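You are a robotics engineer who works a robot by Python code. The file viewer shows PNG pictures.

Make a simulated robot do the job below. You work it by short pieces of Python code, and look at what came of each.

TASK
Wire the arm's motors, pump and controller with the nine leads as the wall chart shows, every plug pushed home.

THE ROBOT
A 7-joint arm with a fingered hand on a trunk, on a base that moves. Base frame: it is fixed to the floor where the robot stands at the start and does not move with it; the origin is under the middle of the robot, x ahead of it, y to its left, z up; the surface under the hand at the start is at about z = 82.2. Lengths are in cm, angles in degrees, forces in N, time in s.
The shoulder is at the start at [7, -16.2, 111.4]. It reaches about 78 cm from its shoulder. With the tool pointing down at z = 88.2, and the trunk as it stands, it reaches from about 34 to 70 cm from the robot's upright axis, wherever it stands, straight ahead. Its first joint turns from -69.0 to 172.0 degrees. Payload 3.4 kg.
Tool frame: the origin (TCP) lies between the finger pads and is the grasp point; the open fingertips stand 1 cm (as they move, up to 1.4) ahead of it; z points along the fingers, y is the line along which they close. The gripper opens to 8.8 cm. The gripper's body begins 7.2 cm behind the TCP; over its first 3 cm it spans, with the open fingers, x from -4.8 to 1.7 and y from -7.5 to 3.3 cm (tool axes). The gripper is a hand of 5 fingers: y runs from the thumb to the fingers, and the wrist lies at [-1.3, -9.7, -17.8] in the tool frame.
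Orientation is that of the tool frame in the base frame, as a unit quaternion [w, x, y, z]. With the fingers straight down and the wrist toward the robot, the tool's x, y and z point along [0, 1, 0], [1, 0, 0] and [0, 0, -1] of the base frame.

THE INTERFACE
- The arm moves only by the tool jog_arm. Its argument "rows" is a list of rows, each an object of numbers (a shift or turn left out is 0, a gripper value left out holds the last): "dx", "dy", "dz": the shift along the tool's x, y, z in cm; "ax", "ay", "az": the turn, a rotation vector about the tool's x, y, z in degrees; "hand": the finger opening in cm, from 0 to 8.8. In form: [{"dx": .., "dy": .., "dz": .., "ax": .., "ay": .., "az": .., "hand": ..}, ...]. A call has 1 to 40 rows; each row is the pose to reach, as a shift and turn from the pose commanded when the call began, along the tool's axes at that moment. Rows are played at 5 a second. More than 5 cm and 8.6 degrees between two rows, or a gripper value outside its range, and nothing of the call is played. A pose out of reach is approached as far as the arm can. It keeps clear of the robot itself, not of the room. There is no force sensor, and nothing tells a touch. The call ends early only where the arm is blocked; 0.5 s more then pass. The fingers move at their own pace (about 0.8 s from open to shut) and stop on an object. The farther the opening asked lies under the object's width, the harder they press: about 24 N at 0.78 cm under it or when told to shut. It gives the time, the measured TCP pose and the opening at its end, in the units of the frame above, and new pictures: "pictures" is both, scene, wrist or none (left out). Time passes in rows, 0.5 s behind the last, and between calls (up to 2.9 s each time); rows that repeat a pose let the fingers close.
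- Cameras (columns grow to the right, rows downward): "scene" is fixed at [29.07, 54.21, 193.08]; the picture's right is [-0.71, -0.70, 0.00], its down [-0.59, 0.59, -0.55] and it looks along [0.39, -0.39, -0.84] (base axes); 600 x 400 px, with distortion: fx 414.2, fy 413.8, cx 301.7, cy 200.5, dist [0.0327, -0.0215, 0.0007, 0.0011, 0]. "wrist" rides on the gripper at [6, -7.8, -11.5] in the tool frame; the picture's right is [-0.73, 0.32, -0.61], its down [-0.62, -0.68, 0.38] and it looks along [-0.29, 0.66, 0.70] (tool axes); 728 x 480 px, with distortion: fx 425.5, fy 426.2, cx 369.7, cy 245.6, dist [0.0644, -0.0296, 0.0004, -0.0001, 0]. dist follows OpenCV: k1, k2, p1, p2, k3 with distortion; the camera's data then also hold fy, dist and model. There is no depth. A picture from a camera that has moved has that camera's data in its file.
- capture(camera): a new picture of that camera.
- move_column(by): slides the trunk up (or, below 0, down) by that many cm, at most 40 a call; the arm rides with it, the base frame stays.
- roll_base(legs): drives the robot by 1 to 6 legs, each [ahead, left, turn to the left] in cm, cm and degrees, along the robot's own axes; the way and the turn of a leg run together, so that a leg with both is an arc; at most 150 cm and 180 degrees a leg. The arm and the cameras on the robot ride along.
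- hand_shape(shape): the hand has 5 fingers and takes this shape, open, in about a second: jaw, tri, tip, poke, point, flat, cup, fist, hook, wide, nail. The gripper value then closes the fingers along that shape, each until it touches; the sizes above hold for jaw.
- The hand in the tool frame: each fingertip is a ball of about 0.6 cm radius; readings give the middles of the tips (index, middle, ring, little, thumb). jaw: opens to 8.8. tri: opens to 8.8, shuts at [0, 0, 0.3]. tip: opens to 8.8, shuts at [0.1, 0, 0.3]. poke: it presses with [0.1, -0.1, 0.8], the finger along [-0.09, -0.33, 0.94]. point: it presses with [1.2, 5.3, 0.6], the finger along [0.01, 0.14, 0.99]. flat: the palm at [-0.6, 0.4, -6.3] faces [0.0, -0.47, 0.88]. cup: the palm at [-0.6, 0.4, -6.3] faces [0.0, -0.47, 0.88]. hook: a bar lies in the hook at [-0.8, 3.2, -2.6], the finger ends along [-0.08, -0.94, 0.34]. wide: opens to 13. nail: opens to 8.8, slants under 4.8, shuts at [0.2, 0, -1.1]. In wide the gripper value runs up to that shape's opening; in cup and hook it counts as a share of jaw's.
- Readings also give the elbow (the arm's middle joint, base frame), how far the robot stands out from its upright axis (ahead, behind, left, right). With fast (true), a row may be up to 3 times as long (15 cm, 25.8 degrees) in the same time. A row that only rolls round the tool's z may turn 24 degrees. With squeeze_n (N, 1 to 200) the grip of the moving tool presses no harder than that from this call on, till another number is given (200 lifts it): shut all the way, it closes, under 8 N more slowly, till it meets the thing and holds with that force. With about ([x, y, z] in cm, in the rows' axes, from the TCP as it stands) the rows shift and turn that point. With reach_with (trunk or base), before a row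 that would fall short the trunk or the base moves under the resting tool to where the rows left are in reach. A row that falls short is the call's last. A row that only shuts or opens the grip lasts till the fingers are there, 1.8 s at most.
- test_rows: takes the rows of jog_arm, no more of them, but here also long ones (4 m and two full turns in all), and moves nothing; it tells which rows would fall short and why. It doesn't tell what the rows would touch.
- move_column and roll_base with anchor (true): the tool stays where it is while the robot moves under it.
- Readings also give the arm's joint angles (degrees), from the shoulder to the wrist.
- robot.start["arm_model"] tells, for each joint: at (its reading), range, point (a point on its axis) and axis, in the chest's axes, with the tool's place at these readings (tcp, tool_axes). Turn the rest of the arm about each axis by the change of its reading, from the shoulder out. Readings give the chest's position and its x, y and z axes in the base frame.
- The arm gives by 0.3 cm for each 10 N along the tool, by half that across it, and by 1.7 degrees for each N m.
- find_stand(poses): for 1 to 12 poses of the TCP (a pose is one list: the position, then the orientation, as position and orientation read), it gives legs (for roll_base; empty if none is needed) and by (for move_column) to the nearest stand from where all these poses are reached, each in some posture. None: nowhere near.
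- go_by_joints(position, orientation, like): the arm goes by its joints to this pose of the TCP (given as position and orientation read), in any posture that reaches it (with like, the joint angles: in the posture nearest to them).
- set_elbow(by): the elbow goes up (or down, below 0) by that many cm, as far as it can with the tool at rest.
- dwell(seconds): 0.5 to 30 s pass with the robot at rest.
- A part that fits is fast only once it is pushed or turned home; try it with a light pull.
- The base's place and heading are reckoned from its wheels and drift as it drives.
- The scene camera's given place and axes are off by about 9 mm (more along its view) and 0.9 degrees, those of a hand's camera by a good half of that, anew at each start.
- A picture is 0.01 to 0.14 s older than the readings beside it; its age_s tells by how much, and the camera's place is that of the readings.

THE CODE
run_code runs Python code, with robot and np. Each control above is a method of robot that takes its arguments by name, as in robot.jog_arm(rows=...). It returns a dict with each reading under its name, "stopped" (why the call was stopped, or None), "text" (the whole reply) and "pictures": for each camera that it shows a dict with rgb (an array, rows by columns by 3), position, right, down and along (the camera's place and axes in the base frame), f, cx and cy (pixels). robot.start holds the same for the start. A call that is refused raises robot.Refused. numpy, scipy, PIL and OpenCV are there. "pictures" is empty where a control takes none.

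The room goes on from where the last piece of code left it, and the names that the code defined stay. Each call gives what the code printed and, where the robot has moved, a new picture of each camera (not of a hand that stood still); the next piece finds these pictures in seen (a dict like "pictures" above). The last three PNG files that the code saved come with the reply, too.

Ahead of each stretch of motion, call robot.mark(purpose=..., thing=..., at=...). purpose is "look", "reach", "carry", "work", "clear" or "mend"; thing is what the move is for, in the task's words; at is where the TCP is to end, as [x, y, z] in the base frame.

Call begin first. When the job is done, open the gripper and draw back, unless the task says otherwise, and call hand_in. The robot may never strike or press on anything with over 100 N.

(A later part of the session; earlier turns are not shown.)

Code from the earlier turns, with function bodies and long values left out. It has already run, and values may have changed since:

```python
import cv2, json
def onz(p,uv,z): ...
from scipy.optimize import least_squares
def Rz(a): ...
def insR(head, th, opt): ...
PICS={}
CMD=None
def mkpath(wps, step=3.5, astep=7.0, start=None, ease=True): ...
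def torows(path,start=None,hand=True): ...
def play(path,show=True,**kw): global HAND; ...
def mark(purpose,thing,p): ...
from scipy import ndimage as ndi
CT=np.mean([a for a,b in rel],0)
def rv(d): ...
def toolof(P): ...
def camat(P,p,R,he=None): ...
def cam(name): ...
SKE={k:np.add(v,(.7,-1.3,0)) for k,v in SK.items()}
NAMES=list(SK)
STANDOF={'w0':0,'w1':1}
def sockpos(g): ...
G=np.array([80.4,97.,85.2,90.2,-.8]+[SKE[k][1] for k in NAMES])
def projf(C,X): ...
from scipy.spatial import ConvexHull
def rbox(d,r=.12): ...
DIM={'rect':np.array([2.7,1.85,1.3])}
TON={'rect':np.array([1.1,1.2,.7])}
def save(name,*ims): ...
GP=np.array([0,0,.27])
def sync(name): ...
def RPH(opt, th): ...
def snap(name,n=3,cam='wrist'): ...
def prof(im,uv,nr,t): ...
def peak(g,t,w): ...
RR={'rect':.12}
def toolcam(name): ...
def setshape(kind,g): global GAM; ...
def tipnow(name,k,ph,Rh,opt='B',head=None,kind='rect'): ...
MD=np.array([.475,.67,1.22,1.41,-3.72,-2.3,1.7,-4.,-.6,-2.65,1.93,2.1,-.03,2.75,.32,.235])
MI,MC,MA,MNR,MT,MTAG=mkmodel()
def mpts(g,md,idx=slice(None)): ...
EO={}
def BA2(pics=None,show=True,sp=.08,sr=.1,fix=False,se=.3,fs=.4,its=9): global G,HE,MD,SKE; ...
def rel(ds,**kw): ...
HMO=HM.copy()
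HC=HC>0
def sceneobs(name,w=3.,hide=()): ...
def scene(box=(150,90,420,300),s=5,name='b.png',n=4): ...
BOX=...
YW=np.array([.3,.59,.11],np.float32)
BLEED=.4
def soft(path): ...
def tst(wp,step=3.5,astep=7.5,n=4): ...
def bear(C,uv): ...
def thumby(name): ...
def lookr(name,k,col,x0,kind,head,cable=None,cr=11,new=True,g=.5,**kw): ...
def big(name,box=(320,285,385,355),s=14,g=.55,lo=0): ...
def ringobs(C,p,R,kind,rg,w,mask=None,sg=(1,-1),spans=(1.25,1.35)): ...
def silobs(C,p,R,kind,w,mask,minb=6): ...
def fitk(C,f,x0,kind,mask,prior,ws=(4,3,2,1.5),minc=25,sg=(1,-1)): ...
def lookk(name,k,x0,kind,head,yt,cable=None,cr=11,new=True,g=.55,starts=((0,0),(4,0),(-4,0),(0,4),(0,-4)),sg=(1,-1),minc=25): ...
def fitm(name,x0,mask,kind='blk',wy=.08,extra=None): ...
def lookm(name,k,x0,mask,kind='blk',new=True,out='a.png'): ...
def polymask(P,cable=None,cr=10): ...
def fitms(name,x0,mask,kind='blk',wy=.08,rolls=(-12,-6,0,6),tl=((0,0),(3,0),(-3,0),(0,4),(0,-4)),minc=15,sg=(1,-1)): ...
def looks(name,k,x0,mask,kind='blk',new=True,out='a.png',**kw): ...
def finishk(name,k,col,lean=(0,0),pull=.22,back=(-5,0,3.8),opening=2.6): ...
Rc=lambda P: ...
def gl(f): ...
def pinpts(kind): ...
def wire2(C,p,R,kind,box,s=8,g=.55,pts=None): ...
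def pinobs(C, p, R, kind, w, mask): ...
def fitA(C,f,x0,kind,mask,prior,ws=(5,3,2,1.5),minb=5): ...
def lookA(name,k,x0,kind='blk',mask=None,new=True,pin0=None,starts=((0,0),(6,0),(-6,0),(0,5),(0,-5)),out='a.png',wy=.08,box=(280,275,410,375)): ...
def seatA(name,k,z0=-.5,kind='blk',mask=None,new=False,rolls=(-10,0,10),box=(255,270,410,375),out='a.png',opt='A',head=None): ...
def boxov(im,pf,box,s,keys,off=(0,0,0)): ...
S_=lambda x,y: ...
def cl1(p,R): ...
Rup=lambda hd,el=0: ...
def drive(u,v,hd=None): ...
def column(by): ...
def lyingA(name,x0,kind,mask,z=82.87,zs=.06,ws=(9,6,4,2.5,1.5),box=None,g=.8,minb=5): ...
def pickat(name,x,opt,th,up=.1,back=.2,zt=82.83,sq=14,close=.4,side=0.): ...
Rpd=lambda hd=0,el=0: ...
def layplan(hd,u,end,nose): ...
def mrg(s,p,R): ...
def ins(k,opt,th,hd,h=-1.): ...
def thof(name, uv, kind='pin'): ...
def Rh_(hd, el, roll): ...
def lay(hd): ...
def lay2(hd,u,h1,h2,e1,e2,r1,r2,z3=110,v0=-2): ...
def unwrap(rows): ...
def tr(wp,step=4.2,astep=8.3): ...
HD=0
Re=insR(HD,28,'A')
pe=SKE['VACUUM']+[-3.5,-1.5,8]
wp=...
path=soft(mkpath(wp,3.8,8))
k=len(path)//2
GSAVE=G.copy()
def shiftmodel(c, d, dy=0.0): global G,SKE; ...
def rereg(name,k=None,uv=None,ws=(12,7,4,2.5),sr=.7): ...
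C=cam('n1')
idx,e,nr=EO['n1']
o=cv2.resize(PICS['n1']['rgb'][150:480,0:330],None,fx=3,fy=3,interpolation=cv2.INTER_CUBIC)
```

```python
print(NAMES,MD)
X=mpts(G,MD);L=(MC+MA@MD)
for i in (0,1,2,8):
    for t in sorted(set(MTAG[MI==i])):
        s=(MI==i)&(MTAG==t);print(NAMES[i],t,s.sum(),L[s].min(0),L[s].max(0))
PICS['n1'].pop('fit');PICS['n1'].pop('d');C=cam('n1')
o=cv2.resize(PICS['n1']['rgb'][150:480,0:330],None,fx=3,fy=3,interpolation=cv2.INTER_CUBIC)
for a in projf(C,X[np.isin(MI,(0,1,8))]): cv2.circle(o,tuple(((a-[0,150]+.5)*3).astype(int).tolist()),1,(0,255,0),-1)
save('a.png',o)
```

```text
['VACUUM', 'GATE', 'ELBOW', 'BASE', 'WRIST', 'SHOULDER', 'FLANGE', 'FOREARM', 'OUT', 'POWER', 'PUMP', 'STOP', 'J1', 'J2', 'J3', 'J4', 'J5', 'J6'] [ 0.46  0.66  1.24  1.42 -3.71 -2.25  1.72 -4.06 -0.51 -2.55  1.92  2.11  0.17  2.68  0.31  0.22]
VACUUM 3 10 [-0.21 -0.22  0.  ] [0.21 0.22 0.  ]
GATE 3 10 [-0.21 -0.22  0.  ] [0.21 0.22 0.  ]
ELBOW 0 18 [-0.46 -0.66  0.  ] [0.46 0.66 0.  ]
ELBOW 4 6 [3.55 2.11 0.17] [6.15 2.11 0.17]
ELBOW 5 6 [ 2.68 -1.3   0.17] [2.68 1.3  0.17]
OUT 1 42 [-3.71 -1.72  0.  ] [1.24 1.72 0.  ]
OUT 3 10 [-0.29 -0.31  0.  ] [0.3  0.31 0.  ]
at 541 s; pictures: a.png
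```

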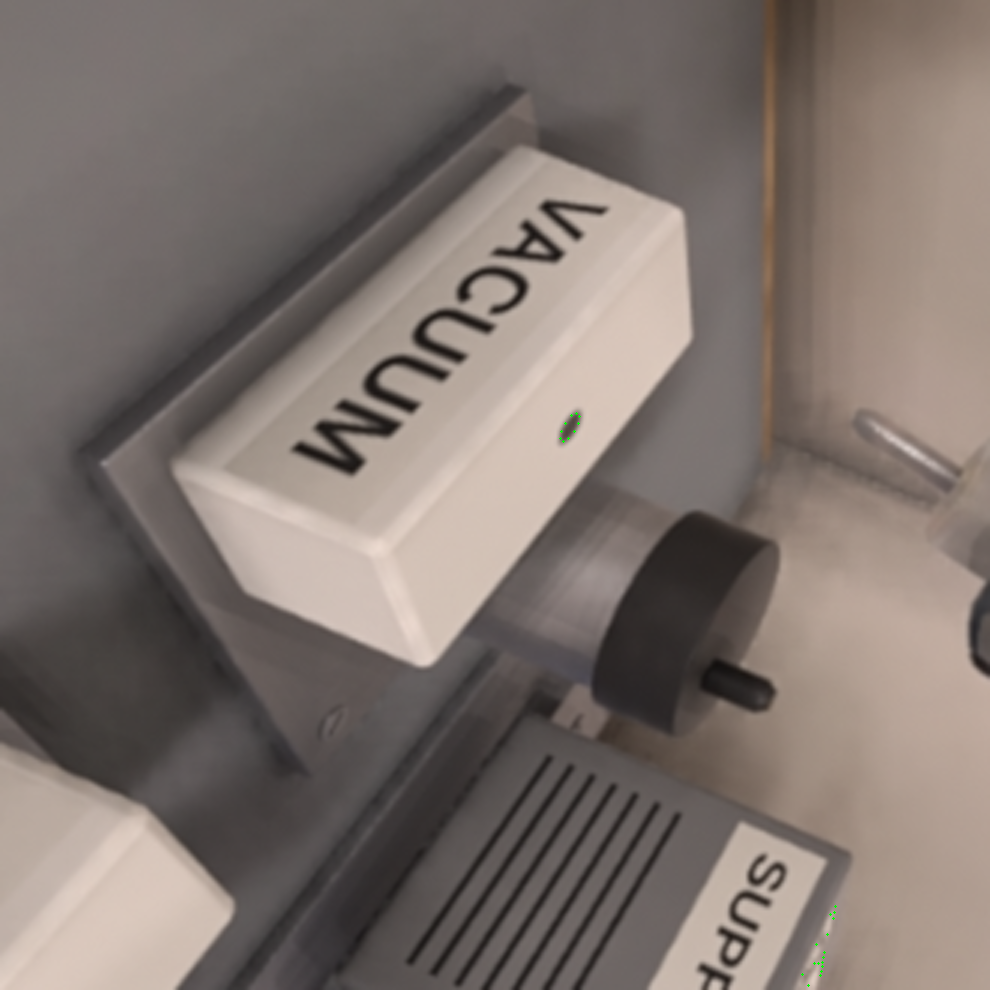

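```python
SK0=dict(zip(NAMES,sockpos(GSAVE)));cand=[]
for n,P in PICS.items():
    if 'fit' not in P or STANDOF.get(n,2) not in (2,None) or n[0] in 'mn': continue
    if EO.get(n) is None or len(EO[n][0])<40: continue
    C=cam(n)
    for k in ('VACUUM','GATE'):
        Xc=SK0[k]+np.array([[a,b,c] for a in(-1.65,1.65) for b in(-3.5,3.5) for c in(0,-3)]);dep=(Xc-C['position'])@C['along']
        if dep.min()<4: continue
        uv=projf(C,Xc);ins_=(uv[:,0]>3)&(uv[:,0]<724)&(uv[:,1]>3)&(uv[:,1]<476)&(np.linalg.norm(Xc-C['position'],axis=1)<1.5*dep)
        q=uv[ins_].round().astype(int);v=(~HMO[q[:,1],q[:,0]]).sum()
        if v>=6: cand.append((n,k,int(v),round(float(dep.mean())),len(EO[n][0])))
print(cand)
```

```text
[('w2', 'VACUUM', 6, 43, 262), ('w2', 'GATE', 8, 43, 262), ('w3', 'GATE', 6, 39, 474)]
at 541 s; pictures: none, as the robot has not moved
```

```python
def hullobs(C,Pl,p,R,w,mask,minb=10,step=5.):
    # outline of a bright convex body against a darker ground
    uv=projf(C,Pl@R.T+p);h=ConvexHull(uv).vertices;I=[];cen=uv[h].mean(0)
    for a,b in zip(h,np.roll(h,-1)):
        d=uv[b]-uv[a];l=np.linalg.norm(d)
        if l<10: continue
        nr=np.array([d[1],-d[0]])/l;nr*=np.sign(nr@(uv[a]-cen));n=int(l/step);I+=[(a,b,t,nr[0],nr[1]) for t in (np.arange(n)+.5)/n]
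    I=np.array(I);a,b,t,nr=I[:,0].astype(int),I[:,1].astype(int),I[:,2:3],I[:,3:];u=projf(C,(Pl[a]*(1-t)+Pl[b]*t)@R.T+p)
    ok=(u[:,0]>6)&(u[:,0]<721)&(u[:,1]>6)&(u[:,1]<473);a,b,t,nr,u=a[ok],b[ok],t[ok],nr[ok],u[ok]
    if len(a)==0: return None
    rgb=C['rgb'].astype(np.float32);tt=np.arange(-w-4,w+4.01,.25);Y=prof(rgb,u,nr,tt)@YW;off,g=peak(-ndi.gaussian_filter1d(Y,2.5,axis=1,order=1)*4,tt,w);e=u+nr*off[:,None]
    s=prof(rgb,e,nr,np.array([-2.,2.]));sy=s@YW;e=e+nr*(BLEED*np.clip((sy[:,1]-sy[:,0])/150,-1,1))[:,None];sat=lambda c:(c.max(1)-c.min(1))/(c.max(1)+20)
    q=e.round().astype(int);ok=(abs(off)<w-.2)&(g>minb)&(sy[:,1]<.8*sy[:,0])&(sat(s[:,0])<.22)&(sat(s[:,1])<.25)&~mask[q[:,1].clip(0,479),q[:,0].clip(0,727)]
    return a[ok],b[ok],t[ok],nr[ok],e[ok]
wbox=lambda b:rbox(b[:3],b[3])+[b[4],b[5],-b[2]/2+b[6]]
items=[]
for n,P in PICS.items():
    if 'fit' not in P or STANDOF.get(n,2) not in (2,None) or n[0] in 'mn' or EO.get(n) is None or len(EO[n][0])<30: continue
    C=cam(n)
    for k in NAMES[:8]:
        Xc=SK0[k]+np.array([[a,b,c] for a in(-1.65,1.65) for b in(-3.5,3.5) for c in(0,-3)]);dep=(Xc-C['position'])@C['along']
        if dep.min()<4 or dep.mean()>44: continue
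        uv=projf(C,Xc);ins_=(uv[:,0]>3)&(uv[:,0]<724)&(uv[:,1]>3)&(uv[:,1]<476)&(np.linalg.norm(Xc-C['position'],axis=1)<1.5*dep);q=uv[ins_].round().astype(int)
        if (~HMO[q[:,1],q[:,0]]).sum()>=5: items.append((n,k,C))
print(len(items));R_=Rz(GSAVE[4])
def calbox(items,b):
    for w in (8,5,3,2):
        O=[(C,SK0[k],hullobs(C,wbox(b),SK0[k],R_,w,HMO|HC)) for n,k,C in items];O=[o for o in O if o[2] is not None and len(o[2][0])]
        def res(y):
            Pl=wbox(y);r=np.concatenate([((projf(C,(Pl[a]*(1-t)+Pl[bb]*t)@R_.T+p)-e)*nr).sum(1) for C,p,(a,bb,t,nr,e) in O]);res.raw=r;fs=max(.4,w/5);return np.r_[np.sign(r)*fs*np.sqrt(np.log1p((r/fs)**2)),(y-b)/.3]
        b=least_squares(res,b,x_scale=.1).x
    res(b);print(b,len(res.raw),np.median(abs(res.raw)));return b
WB=calbox(items,np.array([3.3,7,3.,.15,0,0,0]))
_=calbox([i for i in items if i[1] in('VACUUM','GATE')],WB);_=calbox(items[::2],WB);_=calbox(items[1::2],WB)
```

```text
125
[ 3.38  6.79  2.94  0.17 -0.01  0.   -0.04] 2825 0.15574986157433643
[ 3.36  6.73  2.92  0.12 -0.02 -0.01 -0.04] 114 0.10912927845944595
[ 3.37  6.78  2.93  0.16 -0.01  0.   -0.04] 1379 0.15250801041504644
[ 3.38  6.79  2.93  0.16 -0.01  0.   -0.05] 1442 0.16169391865590083
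at 541 s; pictures: none, as the robot has not moved
```

```python
def locbox(name,ks=('VACUUM','GATE'),ws=(7,4,2.5,2),sp=.1,sr=.12,mask=None,show=True):
    P=PICS[name];p0,R0_=toolof(P);d=P.get('d',np.zeros(6));Rr=Rz(G[4]);Pl=wbox(WB);T=P['tips'];m=(HC if T[0,1]-T[4,1]<3.1 else HMO)
    if mask is not None: m=m|mask
    for w in ws:
        P['fit']=(p0+d[:3],rv(d[3:])@R0_);C=cam(name);A=[];N=[];E=[]
        for k in ks:
            if ((SKE[k]+Pl@Rr.T-C['position'])@C['along']).min()<3: continue
            o=hullobs(C,Pl,SKE[k],Rr,w,m)
            if o is not None: a,b,t,nr,e=o;A.append((Pl[a]*(1-t)+Pl[b]*t)@Rr.T+SKE[k]);N.append(nr);E.append(e)
        nb=sum(len(a) for a in A);sceneobs(name,w)
        if EO[name] is not None: idx,e,nr=EO[name];A.append(mpts(G,MD,idx));N.append(nr);E.append(e)
        A,N,E=map(np.concatenate,(A,N,E));fs=max(.4,w/5)
        def res(y):
            r=((projf(camat(P,p0+y[:3],rv(y[3:])@R0_),A)-E)*N).sum(1);res.raw=r;return np.r_[np.sign(r)*fs*np.sqrt(np.log1p((r/fs)**2))/.3*min(1,np.sqrt(60/len(r))),y[:3]/sp,y[3:]/sr]
        so=least_squares(res,d,x_scale=.1);d=so.x
    res(d);P['fit']=(p0+d[:3],rv(d[3:])@R0_);P['d']=d;P['E']=E
    if show: print(' ',name,nb,len(A)-nb,'med %.2f'%np.median(abs(res.raw)),d,'+-',np.sqrt(np.diag(np.linalg.inv(so.jac.T@so.jac))))
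    return d
d=locbox('n1',ws=(12,7,4,2.5,2),sp=.7,sr=np.array([.12,.12,.8]))
shiftmodel(toolof(PICS['n1'])[0],-d[:2],-d[5]);PICS['n1'].pop('d');d=locbox('n1');print(SKE['VACUUM'],SK0['VACUUM'],G[4])
o=cv2.resize(PICS['n1']['rgb'][150:480,0:330],None,fx=3,fy=3,interpolation=cv2.INTER_CUBIC)
for a in PICS['n1']['E']: cv2.circle(o,tuple(((a-[0,150]+.5)*3).astype(int).tolist()),2,(255,0,0),-1)
save('b.png',o);save('a.png',big('n1',(270,265,410,375),s=8,g=1))
```

```text
n1 116 10 med 0.11 [ 0.03 -0.02 -0.   -0.12  0.05  0.63] +- [0.02 0.01 0.01 0.06 0.1  0.11]
  n1 116 10 med 0.10 [ 0.   -0.   -0.   -0.11  0.05  0.01] +- [0.02 0.01 0.01 0.05 0.1  0.08]
[82.15 58.21 85.66] [81.   58.6  85.66] -1.5128101732902715
at 541 s; pictures: b.png, a.png
```

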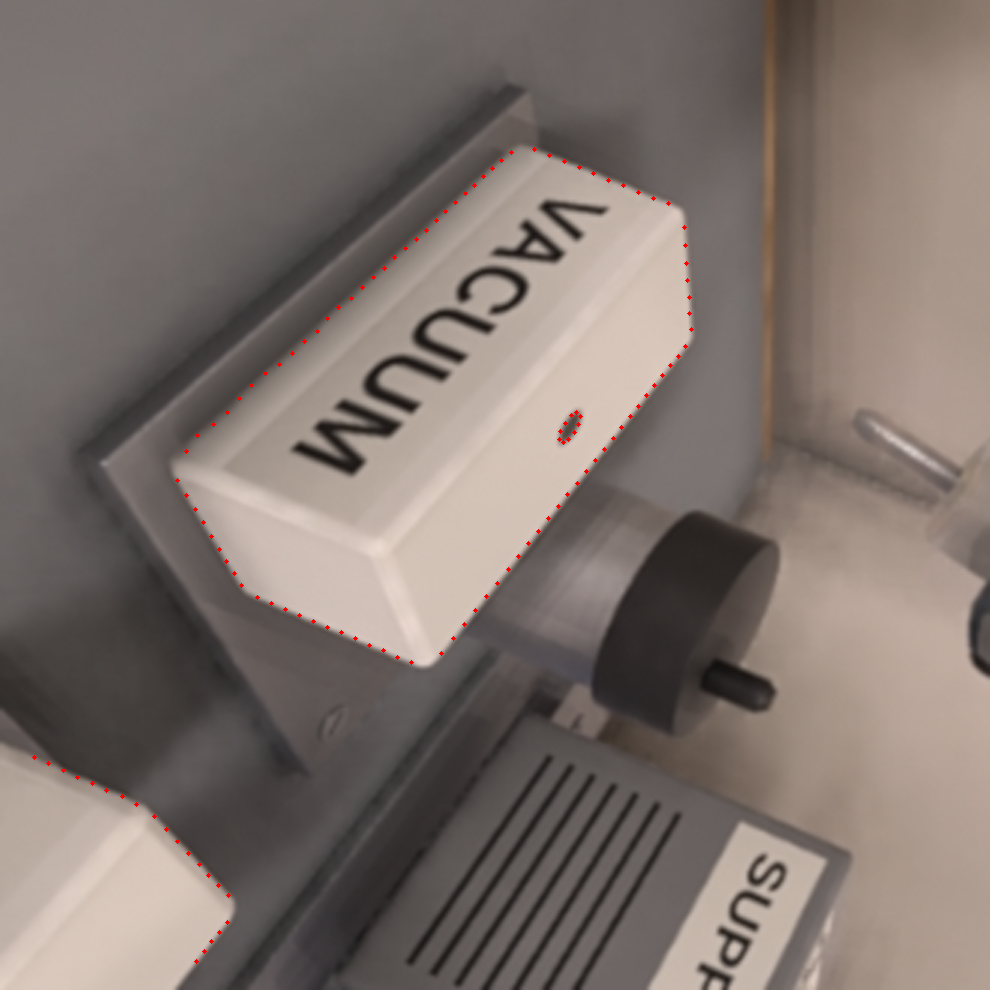

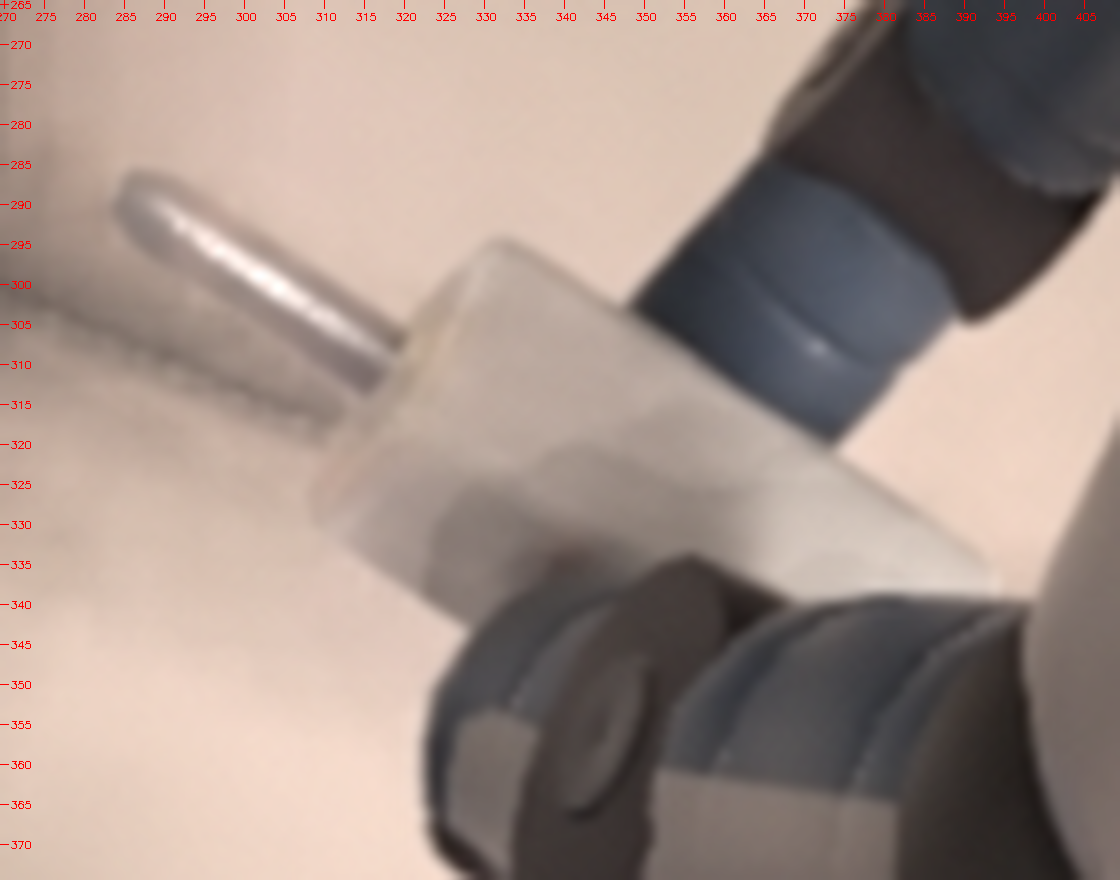

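```python
MA_=polymask([(318,372),(320,350),(328,340),(338,334),(346,335),(355,331),(368,337),(394,336),(398,330),(412,295),(460,250),(460,420),(312,420)])
_fitA=fitA
def fitA(C,f,x0,kind,mask,prior,ws=(5,3,2,1.5),minb=None): return _fitA(C,f,x0,kind,mask,prior,ws,MINB if minb is None else minb)
MINB=2.
TH=12
for l in (1.35,1.4,1.45):
    TON['pin']=np.array([l,.35,.35]);H=lookA('n1','VACUUM',[0,0,-.2,0,0,0],kind='pin',new=False,box=(270,265,410,375),starts=((0,0),(6,0),(-6,0)),out='a.png' if l==1.4 else None)
TON['pin']=np.array([1.4,.35,.35])
```

```text
n1 inhand [ 0.07  0.06 -0.2   2.09 -1.12 -2.51] (78, 45, 0.23) sd [0.01 0.04 0.07 2.69 1.85 1.23] pinch [-0.03 -0.01  0.24] tips [0.1  1.01 0.3 ] [-0.02 -1.11  0.19]
  tip-socket [-5.01 -1.04  4.94] tilt [ 2.14 16.99 -2.56]
  tcp [77.51 57.12 93.47] tcp-cmd [ 0.01  0.03 -0.18] plug [77.93 57.06 93.22]
n1 inhand [ 0.05  0.04 -0.26  6.87  2.92 -5.49] (81, 55, 0.21) sd [0.01 0.04 0.07 3.93 1.09 0.78] pinch [-0.04  0.04  0.28] tips [0.1  1.01 0.3 ] [-0.02 -1.11  0.19]
  tip-socket [-4.77 -0.87  4.85] tilt [ 4.44 12.92 -7.7 ]
  tcp [77.51 57.12 93.47] tcp-cmd [ 0.01  0.03 -0.18] plug [77.99 57.08 93.23]
n1 inhand [  0.07   0.06  -0.23   7.75  10.13 -10.76] (76, 55, 0.2) sd [0.01 0.05 0.08 3.03 1.06 0.7 ] pinch [-0.08  0.01  0.25] tips [0.1  1.01 0.3 ] [-0.02 -1.11  0.19]
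  tip-socket [-4.43 -0.66  4.77] tilt [ 9.51  5.66 -9.28]
  tcp [77.51 57.12 93.47] tcp-cmd [ 0.01  0.03 -0.18] plug [77.95 57.06 93.22]
at 541 s; pictures: a.png
```

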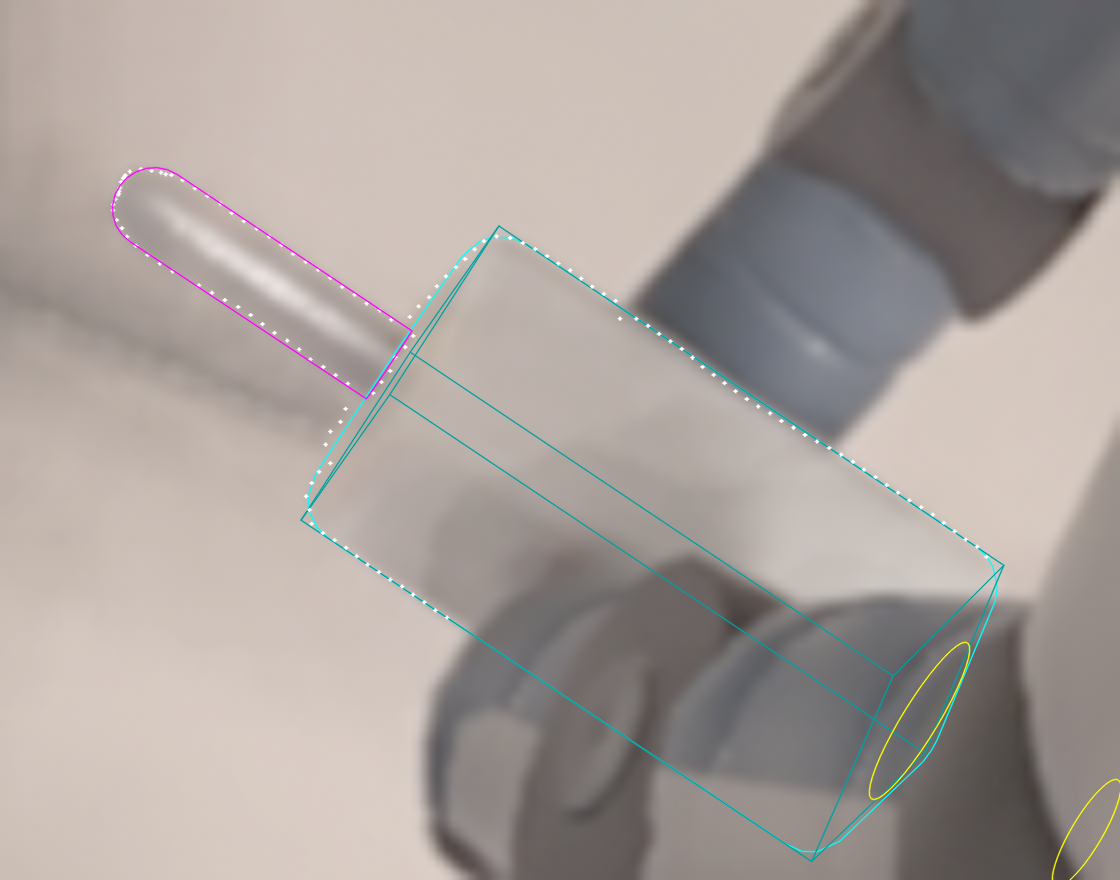

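```python
def faceobs(C,p,R,kind,w,mask,minb=1.5):
    # the inner edges of the body's front face, where it is seen
    d=DIM[kind]/2;rr=RR[kind];k=rr*(1-.707);cl=R.T@(C['position']-p);P=[];N=[]
    for ax,sg in((1,1),(1,-1),(2,1),(2,-1)):
        if cl[ax]*sg<=d[ax]: continue
        t=np.linspace(-.32,.32,9);Q=np.zeros((9,3));Q[:,0]=d[0]-k;Q[:,ax]=sg*(d[ax]-k);Q[:,3-ax]=t;uv=projf(C,Q@R.T+p);tg=uv[-1]-uv[0];P.append(Q);N.append(np.tile([tg[1],-tg[0]]/np.linalg.norm(tg),(9,1)))
    P,nr=np.concatenate(P),np.concatenate(N);uv=projf(C,P@R.T+p);t=np.arange(-w-4,w+4.01,.25);pr=prof(C['rgb'].astype(np.float32),uv,nr,t);Y=pr@YW
    gf=lambda a:ndi.gaussian_filter1d(a,4,axis=1,order=1)*4;off,b=peak(np.sqrt(gf(Y)**2+.3*(gf(pr-Y[...,None])**2).sum(2)),t,w);e=uv+nr*off[:,None];q=e.round().astype(int)
    ok=(abs(off)<w-.2)&(b>minb)&~mask[q[:,1],q[:,0]];return P[ok],nr[ok],e[ok]
ims=[]
for n,th in (('m1g',-15),('m2',-20),('m3',-3),('m5',14)):
    TH=th;TON['pin']=np.array([1.4,.35,.35]);Hx=lookA(n,'VACUUM',[0,0,-.2,0,0,0],kind='pin',new=False,starts=((0,0),(5,0),(-5,0)),out=None);ims.append(wire2(toolcam(n),Hx[1],Hx[2],'pin',(272,265,402,360),s=6,g=1.))
save('a.png',np.vstack([np.hstack(ims[:2]),np.hstack(ims[2:])]));TH=12
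```

```text
m1g inhand [ 0.   -0.   -0.3   2.38 -4.53  5.45] (80, 40, 0.22) sd [0.04 0.04 0.05 1.6  0.66 0.5 ] pinch [0.06 0.04 0.24] tips [0.04 0.99 0.43] [ 0.07 -1.05  0.2 ]
  tip-socket [   9.54 -105.19   -2.63] tilt [ 70.08  74.93 -67.03]
  tcp [ 91.78 -49.69  83.37] tcp-cmd [  14.28 -106.79  -10.29] plug [ 91.78 -49.76  82.8 ]
m2 inhand [ 0.09  0.11 -0.16  2.85  0.13 -0.7 ] (78, 44, 0.11) sd [0.04 0.03 0.04 1.84 0.55 0.47] pinch [-0.   -0.03  0.15] tips [0.12 1.   0.26] [ 0.05 -1.16  0.24]
  tip-socket [  8.54 -93.74  48.79] tilt [88.05 39.62  6.61]
  tcp [ 91.71 -38.16 134.36] tcp-cmd [ 14.21 -95.26  40.7 ] plug [ 92.02 -37.97 134.13]
m3 inhand [ 0.02  0.06 -0.27  3.8  -2.78  2.5 ] (64, 51, 0.14) sd [0.03 0.04 0.06 2.72 0.91 0.64] pinch [0.04 0.   0.23] tips [0.12 1.   0.26] [-0.02 -1.09  0.35]
  tip-socket [  1.9  -91.74  67.29] tilt [-147.77  -40.45  -76.94]
  tcp [ 85.83 -32.78 150.88] tcp-cmd [  8.32 -89.88  57.22] plug [ 86.09 -32.58 151.31]
m5 inhand [ 0.08  0.08 -0.21  3.34  6.3  -3.1 ] (80, 50, 0.18) sd [0.01 0.05 0.08 2.95 1.72 1.13] pinch [-0.02 -0.04  0.11] tips [0.11 1.02 0.41] [-0.02 -1.09  0.35]
  tip-socket [  5.63 -32.33  84.02] tilt [-160.21  -46.91  -39.37]
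  tcp [ 88.62  26.4  166.83] tcp-cmd [ 11.12 -30.69  73.17] plug [ 88.85  26.62 167.21]
at 541 s; pictures: a.png
```

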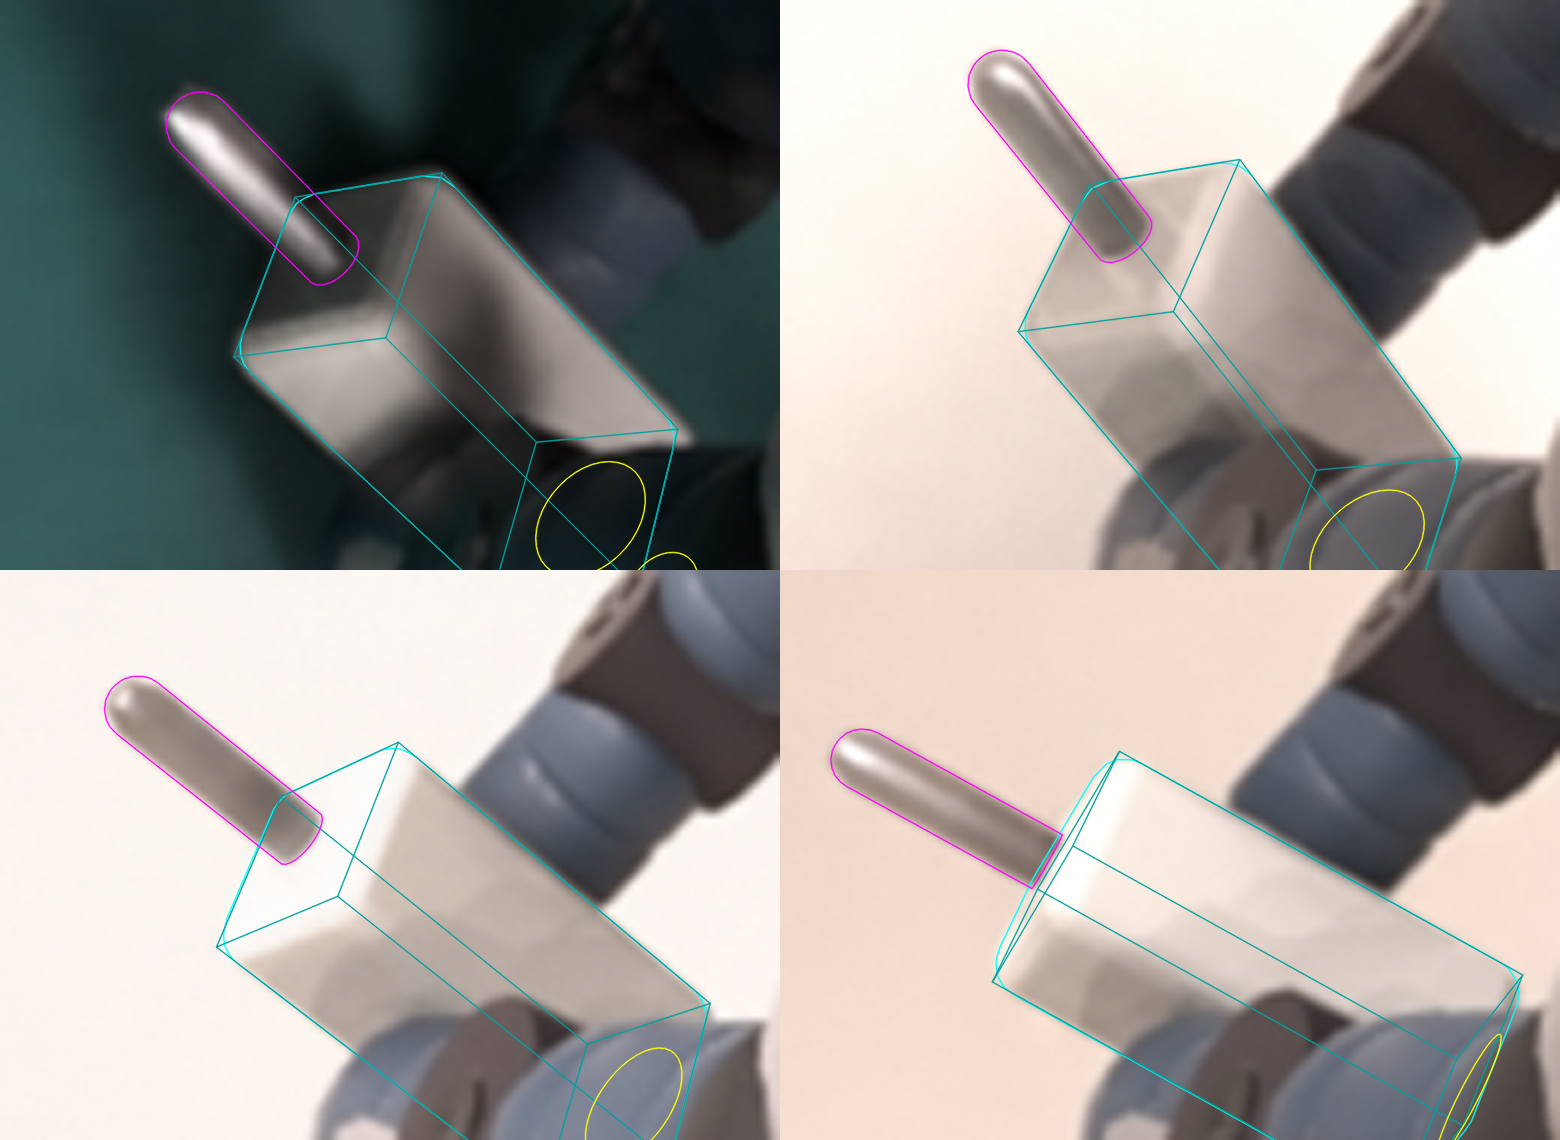

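```python
def lookP(name,k,x0,pri=(3,-1,.18),sig=(2.5,1.5,.07),kind='pin',new=True,out='a.png',box=(255,265,410,375),starts=((0,0),(5,0),(-5,0)),mask=None,g=.9,loc=None):
    if new: snap(name,n=8);(loc or locbox)(name)
    setshape(kind,0);Rq=RPH('A',TH);f=lambda x:(GP+Rq@x[:3],Rq@rv(x[3:6]));T=PICS[name]['tips'];mp=MP if MP is not None else (T[0]+T[4])/2;C=toolcam(name);c=[];mask=MA_ if mask is None else mask
    pin=lambda x:f(x)[1].T@(mp-f(x)[0]);pr=lambda x:[pin(x)[1]/.06*.5,(x[3]-pri[0])/sig[0]*.5,(x[5]-pri[1])/sig[1]*.5,(pin(x)[2]-pri[2])/sig[2]*.5,x[4]/60]
    for a,b in starts:
        x=np.array(x0,float);x[4]+=a;x[5]+=b;c.append(fitA(C,f,x,kind,mask,pr))
    x,qq,E,sd=max(c,key=lambda a:(a[1][0]+a[1][1])/(.3+a[1][2]));ph,Rh=f(x);print(name,'inhand',x,qq,'sd',sd,'pinch',pin(x),'tips',T[0],T[4])
    t=tipnow(name,k,ph,Rh,'A',HD,kind);p,R=PICS[name]['fit'];print('  tcp',p,'tcp-cmd',p-CMD[0])
    if out:
        o=wire2(C,ph,Rh,kind,box,s=7,g=g,pts=E);save(out,o)
    return (x,ph,Rh)+t
MP=np.mean([(PICS[n]['tips'][0]+PICS[n]['tips'][4])/2 for n in('m1g','m2','m3','m5','n1')],0);print(MP)
H=lookP('n1','VACUUM',[.05,.05,-.2,3,-2,-1],new=False)
sync('n1');p,R=CMD;tp=H[1]+H[2][:,0]*(DIM['pin'][0]/2+TON['pin'][0]);e=H[4]
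R2=rv([-e[0],2,0])@R;wp=[(SKE['VACUUM']+o-R2@tp,R2) for o in ([-1.2,-.3,1.8],[0,0,.5],[0,0,-.25])]
g_=wp[-1][0]+R2@GP;wp+=[(SKE['VACUUM']+[0,0,z]-R2@GP,R2) for z in (2.55,.6)]
tst(wp,n=2);print('cam',wp[2][0]+R2@CT,wp[-1][0]+R2@CT)
```

```text
[ 0.05 -0.05  0.3 ]
n1 inhand [ 0.06  0.04 -0.25  3.55 -3.22 -1.13] (78, 48, 0.22) sd [0.01 0.03 0.04 1.87 1.24 0.82] pinch [0.01 0.03 0.23] tips [0.1  1.01 0.3 ] [-0.02 -1.11  0.19]
  tip-socket [-5.08 -1.07  4.93] tilt [ 0.58 19.09 -3.82]
  tcp [77.51 57.12 93.47] tcp-cmd [ 0.01  0.03 -0.18]
sim: 4 rows worst 0.0 0.0 min margin 6.6 max step 10.0 end [  12.    3.  -15.   57. -135.    1.   70.] -11
clear: {'table': (2.7, 'cam', 3), 'boxes': (0.6, 'idx', 3), 'motors': (2.5, 'thb2', 2)}
every row is in reach
  best margins [50, 48]
   [   1.   -3.   -4.   82. -157.   17.   81.] 4
   [   9.    1.   -9.   63. -144.    8.   73.] -4
cam [69.79 50.41 88.9 ] [69.   50.41 87.01]
at 541 s; pictures: scene, wrist, a.png
```

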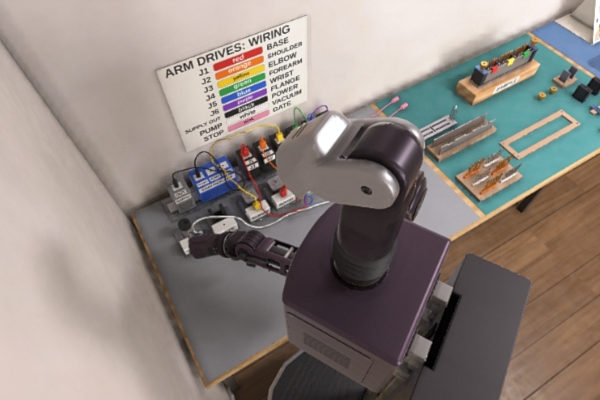

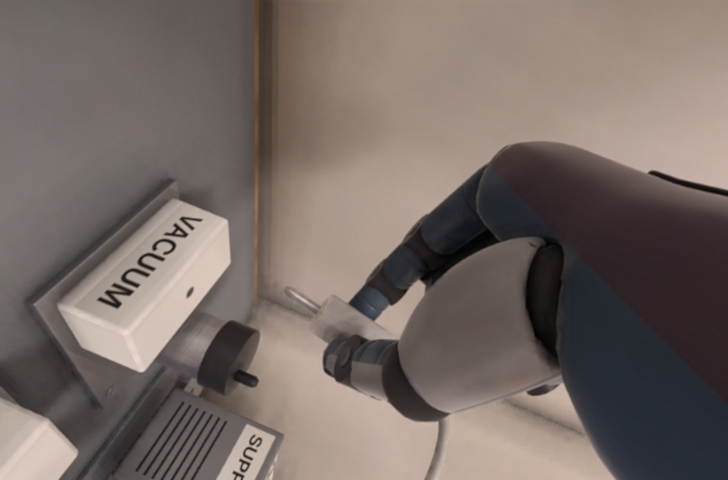

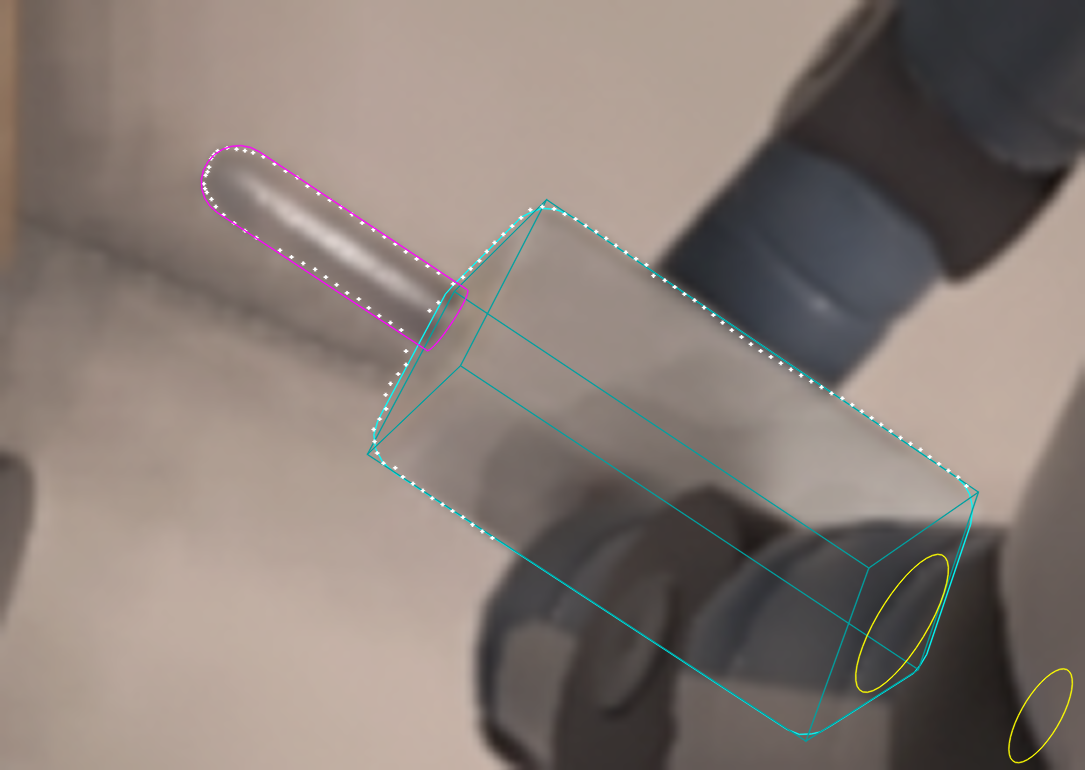

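```python
mark('carry','white lead plug to VACUUM',wp[1][0])
play(soft(mkpath(wp[:2],1.7,5)))
H=lookP('n2','VACUUM',H[0])
```

```text
t 543.0 p [82.87 57.93 88.87] w 0.94 q [10.0, 1.9, -10.3, 64.1, -151.3, 8.2, 82.3] stop None
  err [ 0.17 -0.29 -0.16] [ 0.   -0.07 -0.04]
  n2 121 10 med 0.19 [-0.04  0.   -0.03 -0.01 -0.07  0.  ] +- [0.01 0.01 0.   0.06 0.1  0.06]
n2 inhand [ 0.08  0.09 -0.21  3.    3.2  -1.2 ] (77, 41, 0.25) sd [0.01 0.03 0.04 1.86 1.63 1.06] pinch [-0.03 -0.03  0.19] tips [0.23 0.9  0.26] [-0.02 -1.11  0.19]
  tip-socket [ 0.29 -0.31  0.25] tilt [ 0.12 14.56 -3.47]
  tcp [82.73 57.97 88.87] tcp-cmd [ 0.04 -0.25 -0.16]
at 543 s; pictures: scene, wrist, a.png
```

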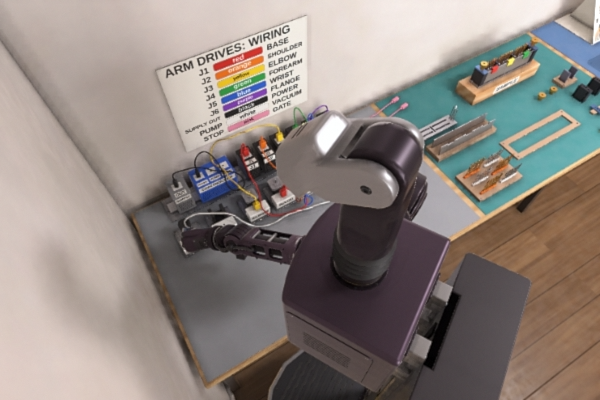

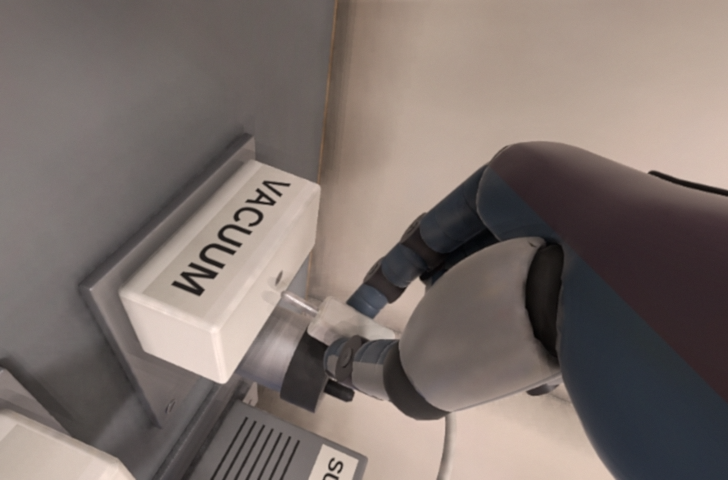

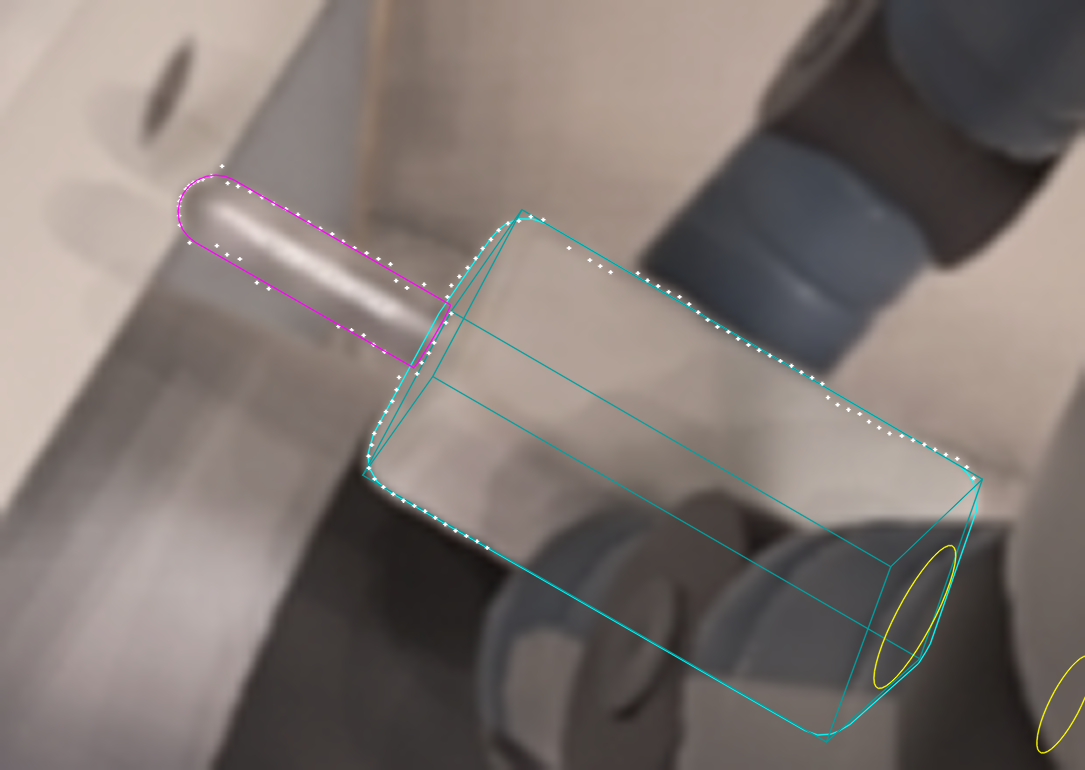

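```python
mark('work','white lead plug into VACUUM',SKE['VACUUM']+[-.2,0,1.5])
t=H[3];rel([(-t[0]*.5,-t[1]*.5,0),(-t[0]*.9,-t[1]*.9,-.03)])
H=lookP('n3','VACUUM',H[0])
```

```text
t 543.7 p [82.46 58.22 88.74] w 0.95 q [9.9, 1.3, -10.0, 64.1, -151.7, 8.1, 82.0] stop None
  err [ 0.03 -0.27 -0.26] [ 0.06 -0.06 -0.14]
  n3 118 10 med 0.17 [ 0.02  0.05  0.01 -0.03 -0.08 -0.3 ] +- [0.01 0.01 0.   0.06 0.1  0.07]
n3 inhand [ 0.06  0.08 -0.23  3.28  1.9   0.56] (76, 38, 0.27) sd [0.01 0.03 0.05 1.86 1.69 1.09] pinch [-0.01 -0.02  0.21] tips [0.23 0.9  0.26] [-0.02 -1.11  0.19]
  tip-socket [-0.05 -0.08  0.2 ] tilt [-1.6  15.86 -3.77]
  tcp [82.43 58.26 88.8 ] tcp-cmd [ 0.   -0.23 -0.2 ]
at 544 s; pictures: scene, wrist, a.png
```

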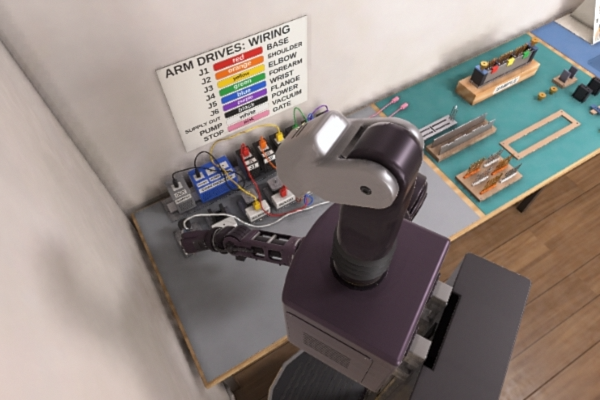

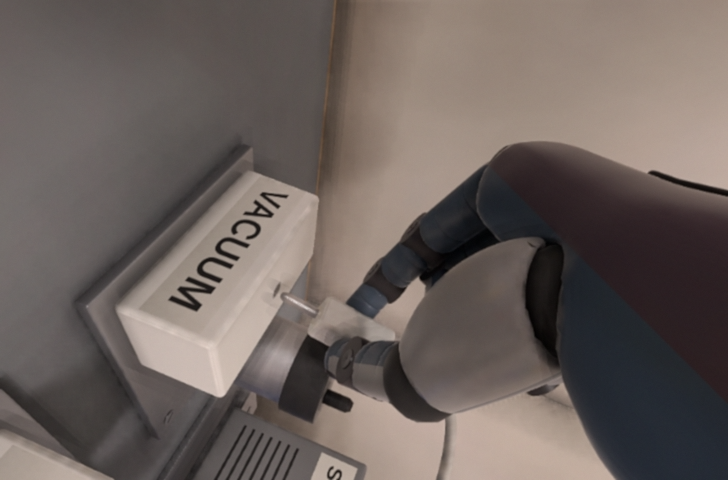

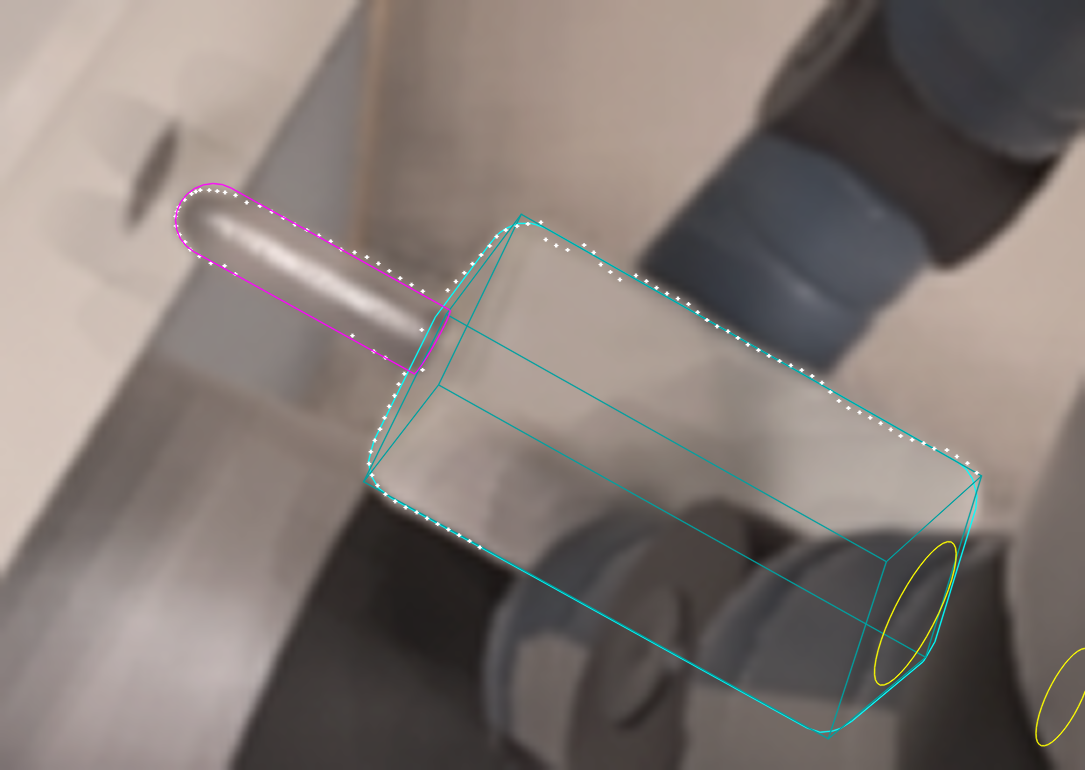

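```python
FREE=PICS['n3']['fit'][0]-CMD[0]
rel([(.02,.05,-.1),(.02,.05,-.3),(.0,.05,-.5)])
snap('n4',n=8);locbox('n4');print('load',PICS['n4']['fit'][0]-CMD[0]-FREE)
C=cam('n4');o=big('n4',(255,265,410,375),s=7,g=.9);a=np.linspace(0,2*np.pi,30)
cv2.polylines(o,[(((projf(C,SKE['VACUUM']+.22*np.stack([np.cos(a),np.sin(a),0*a],1))-(255,265)+.5)*7-.5)*16).round().astype(np.int32)],True,(0,255,0),1,cv2.LINE_AA,4);save('b.png',o)
H=lookP('n4','VACUUM',H[0],new=False,mask=MA_|polymask([(270,275),(294,275),(288,305),(270,305)]))
```

```text
t 545.2 p [82.69 58.38 88.45] w 0.79 q [10.8, 1.6, -11.0, 62.0, -150.8, 6.7, 82.0] stop None
  err [ 0.26 -0.16 -0.05] [ 0.07 -0.12 -0.15]
  n4 122 7 med 0.26 [ 0.01 -0.01  0.01 -0.04  0.06 -0.1 ] +- [0.01 0.01 0.   0.06 0.1  0.08]
load [0.17 0.08 0.07]
n4 inhand [ 0.09  0.1  -0.22  2.63  0.35 -0.54] (77, 22, 0.17) sd [0.01 0.03 0.05 1.8  1.59 1.03] pinch [-0.03 -0.04  0.21] tips [0.23 0.9  0.26] [-0.07 -1.11  0.25]
  tip-socket [ 0.03  0.09 -0.24] tilt [-0.46 17.5  -3.15]
  tcp [82.61 58.4  88.37] tcp-cmd [ 0.17 -0.15 -0.13]
at 546 s; pictures: scene, wrist, b.png, a.png
```

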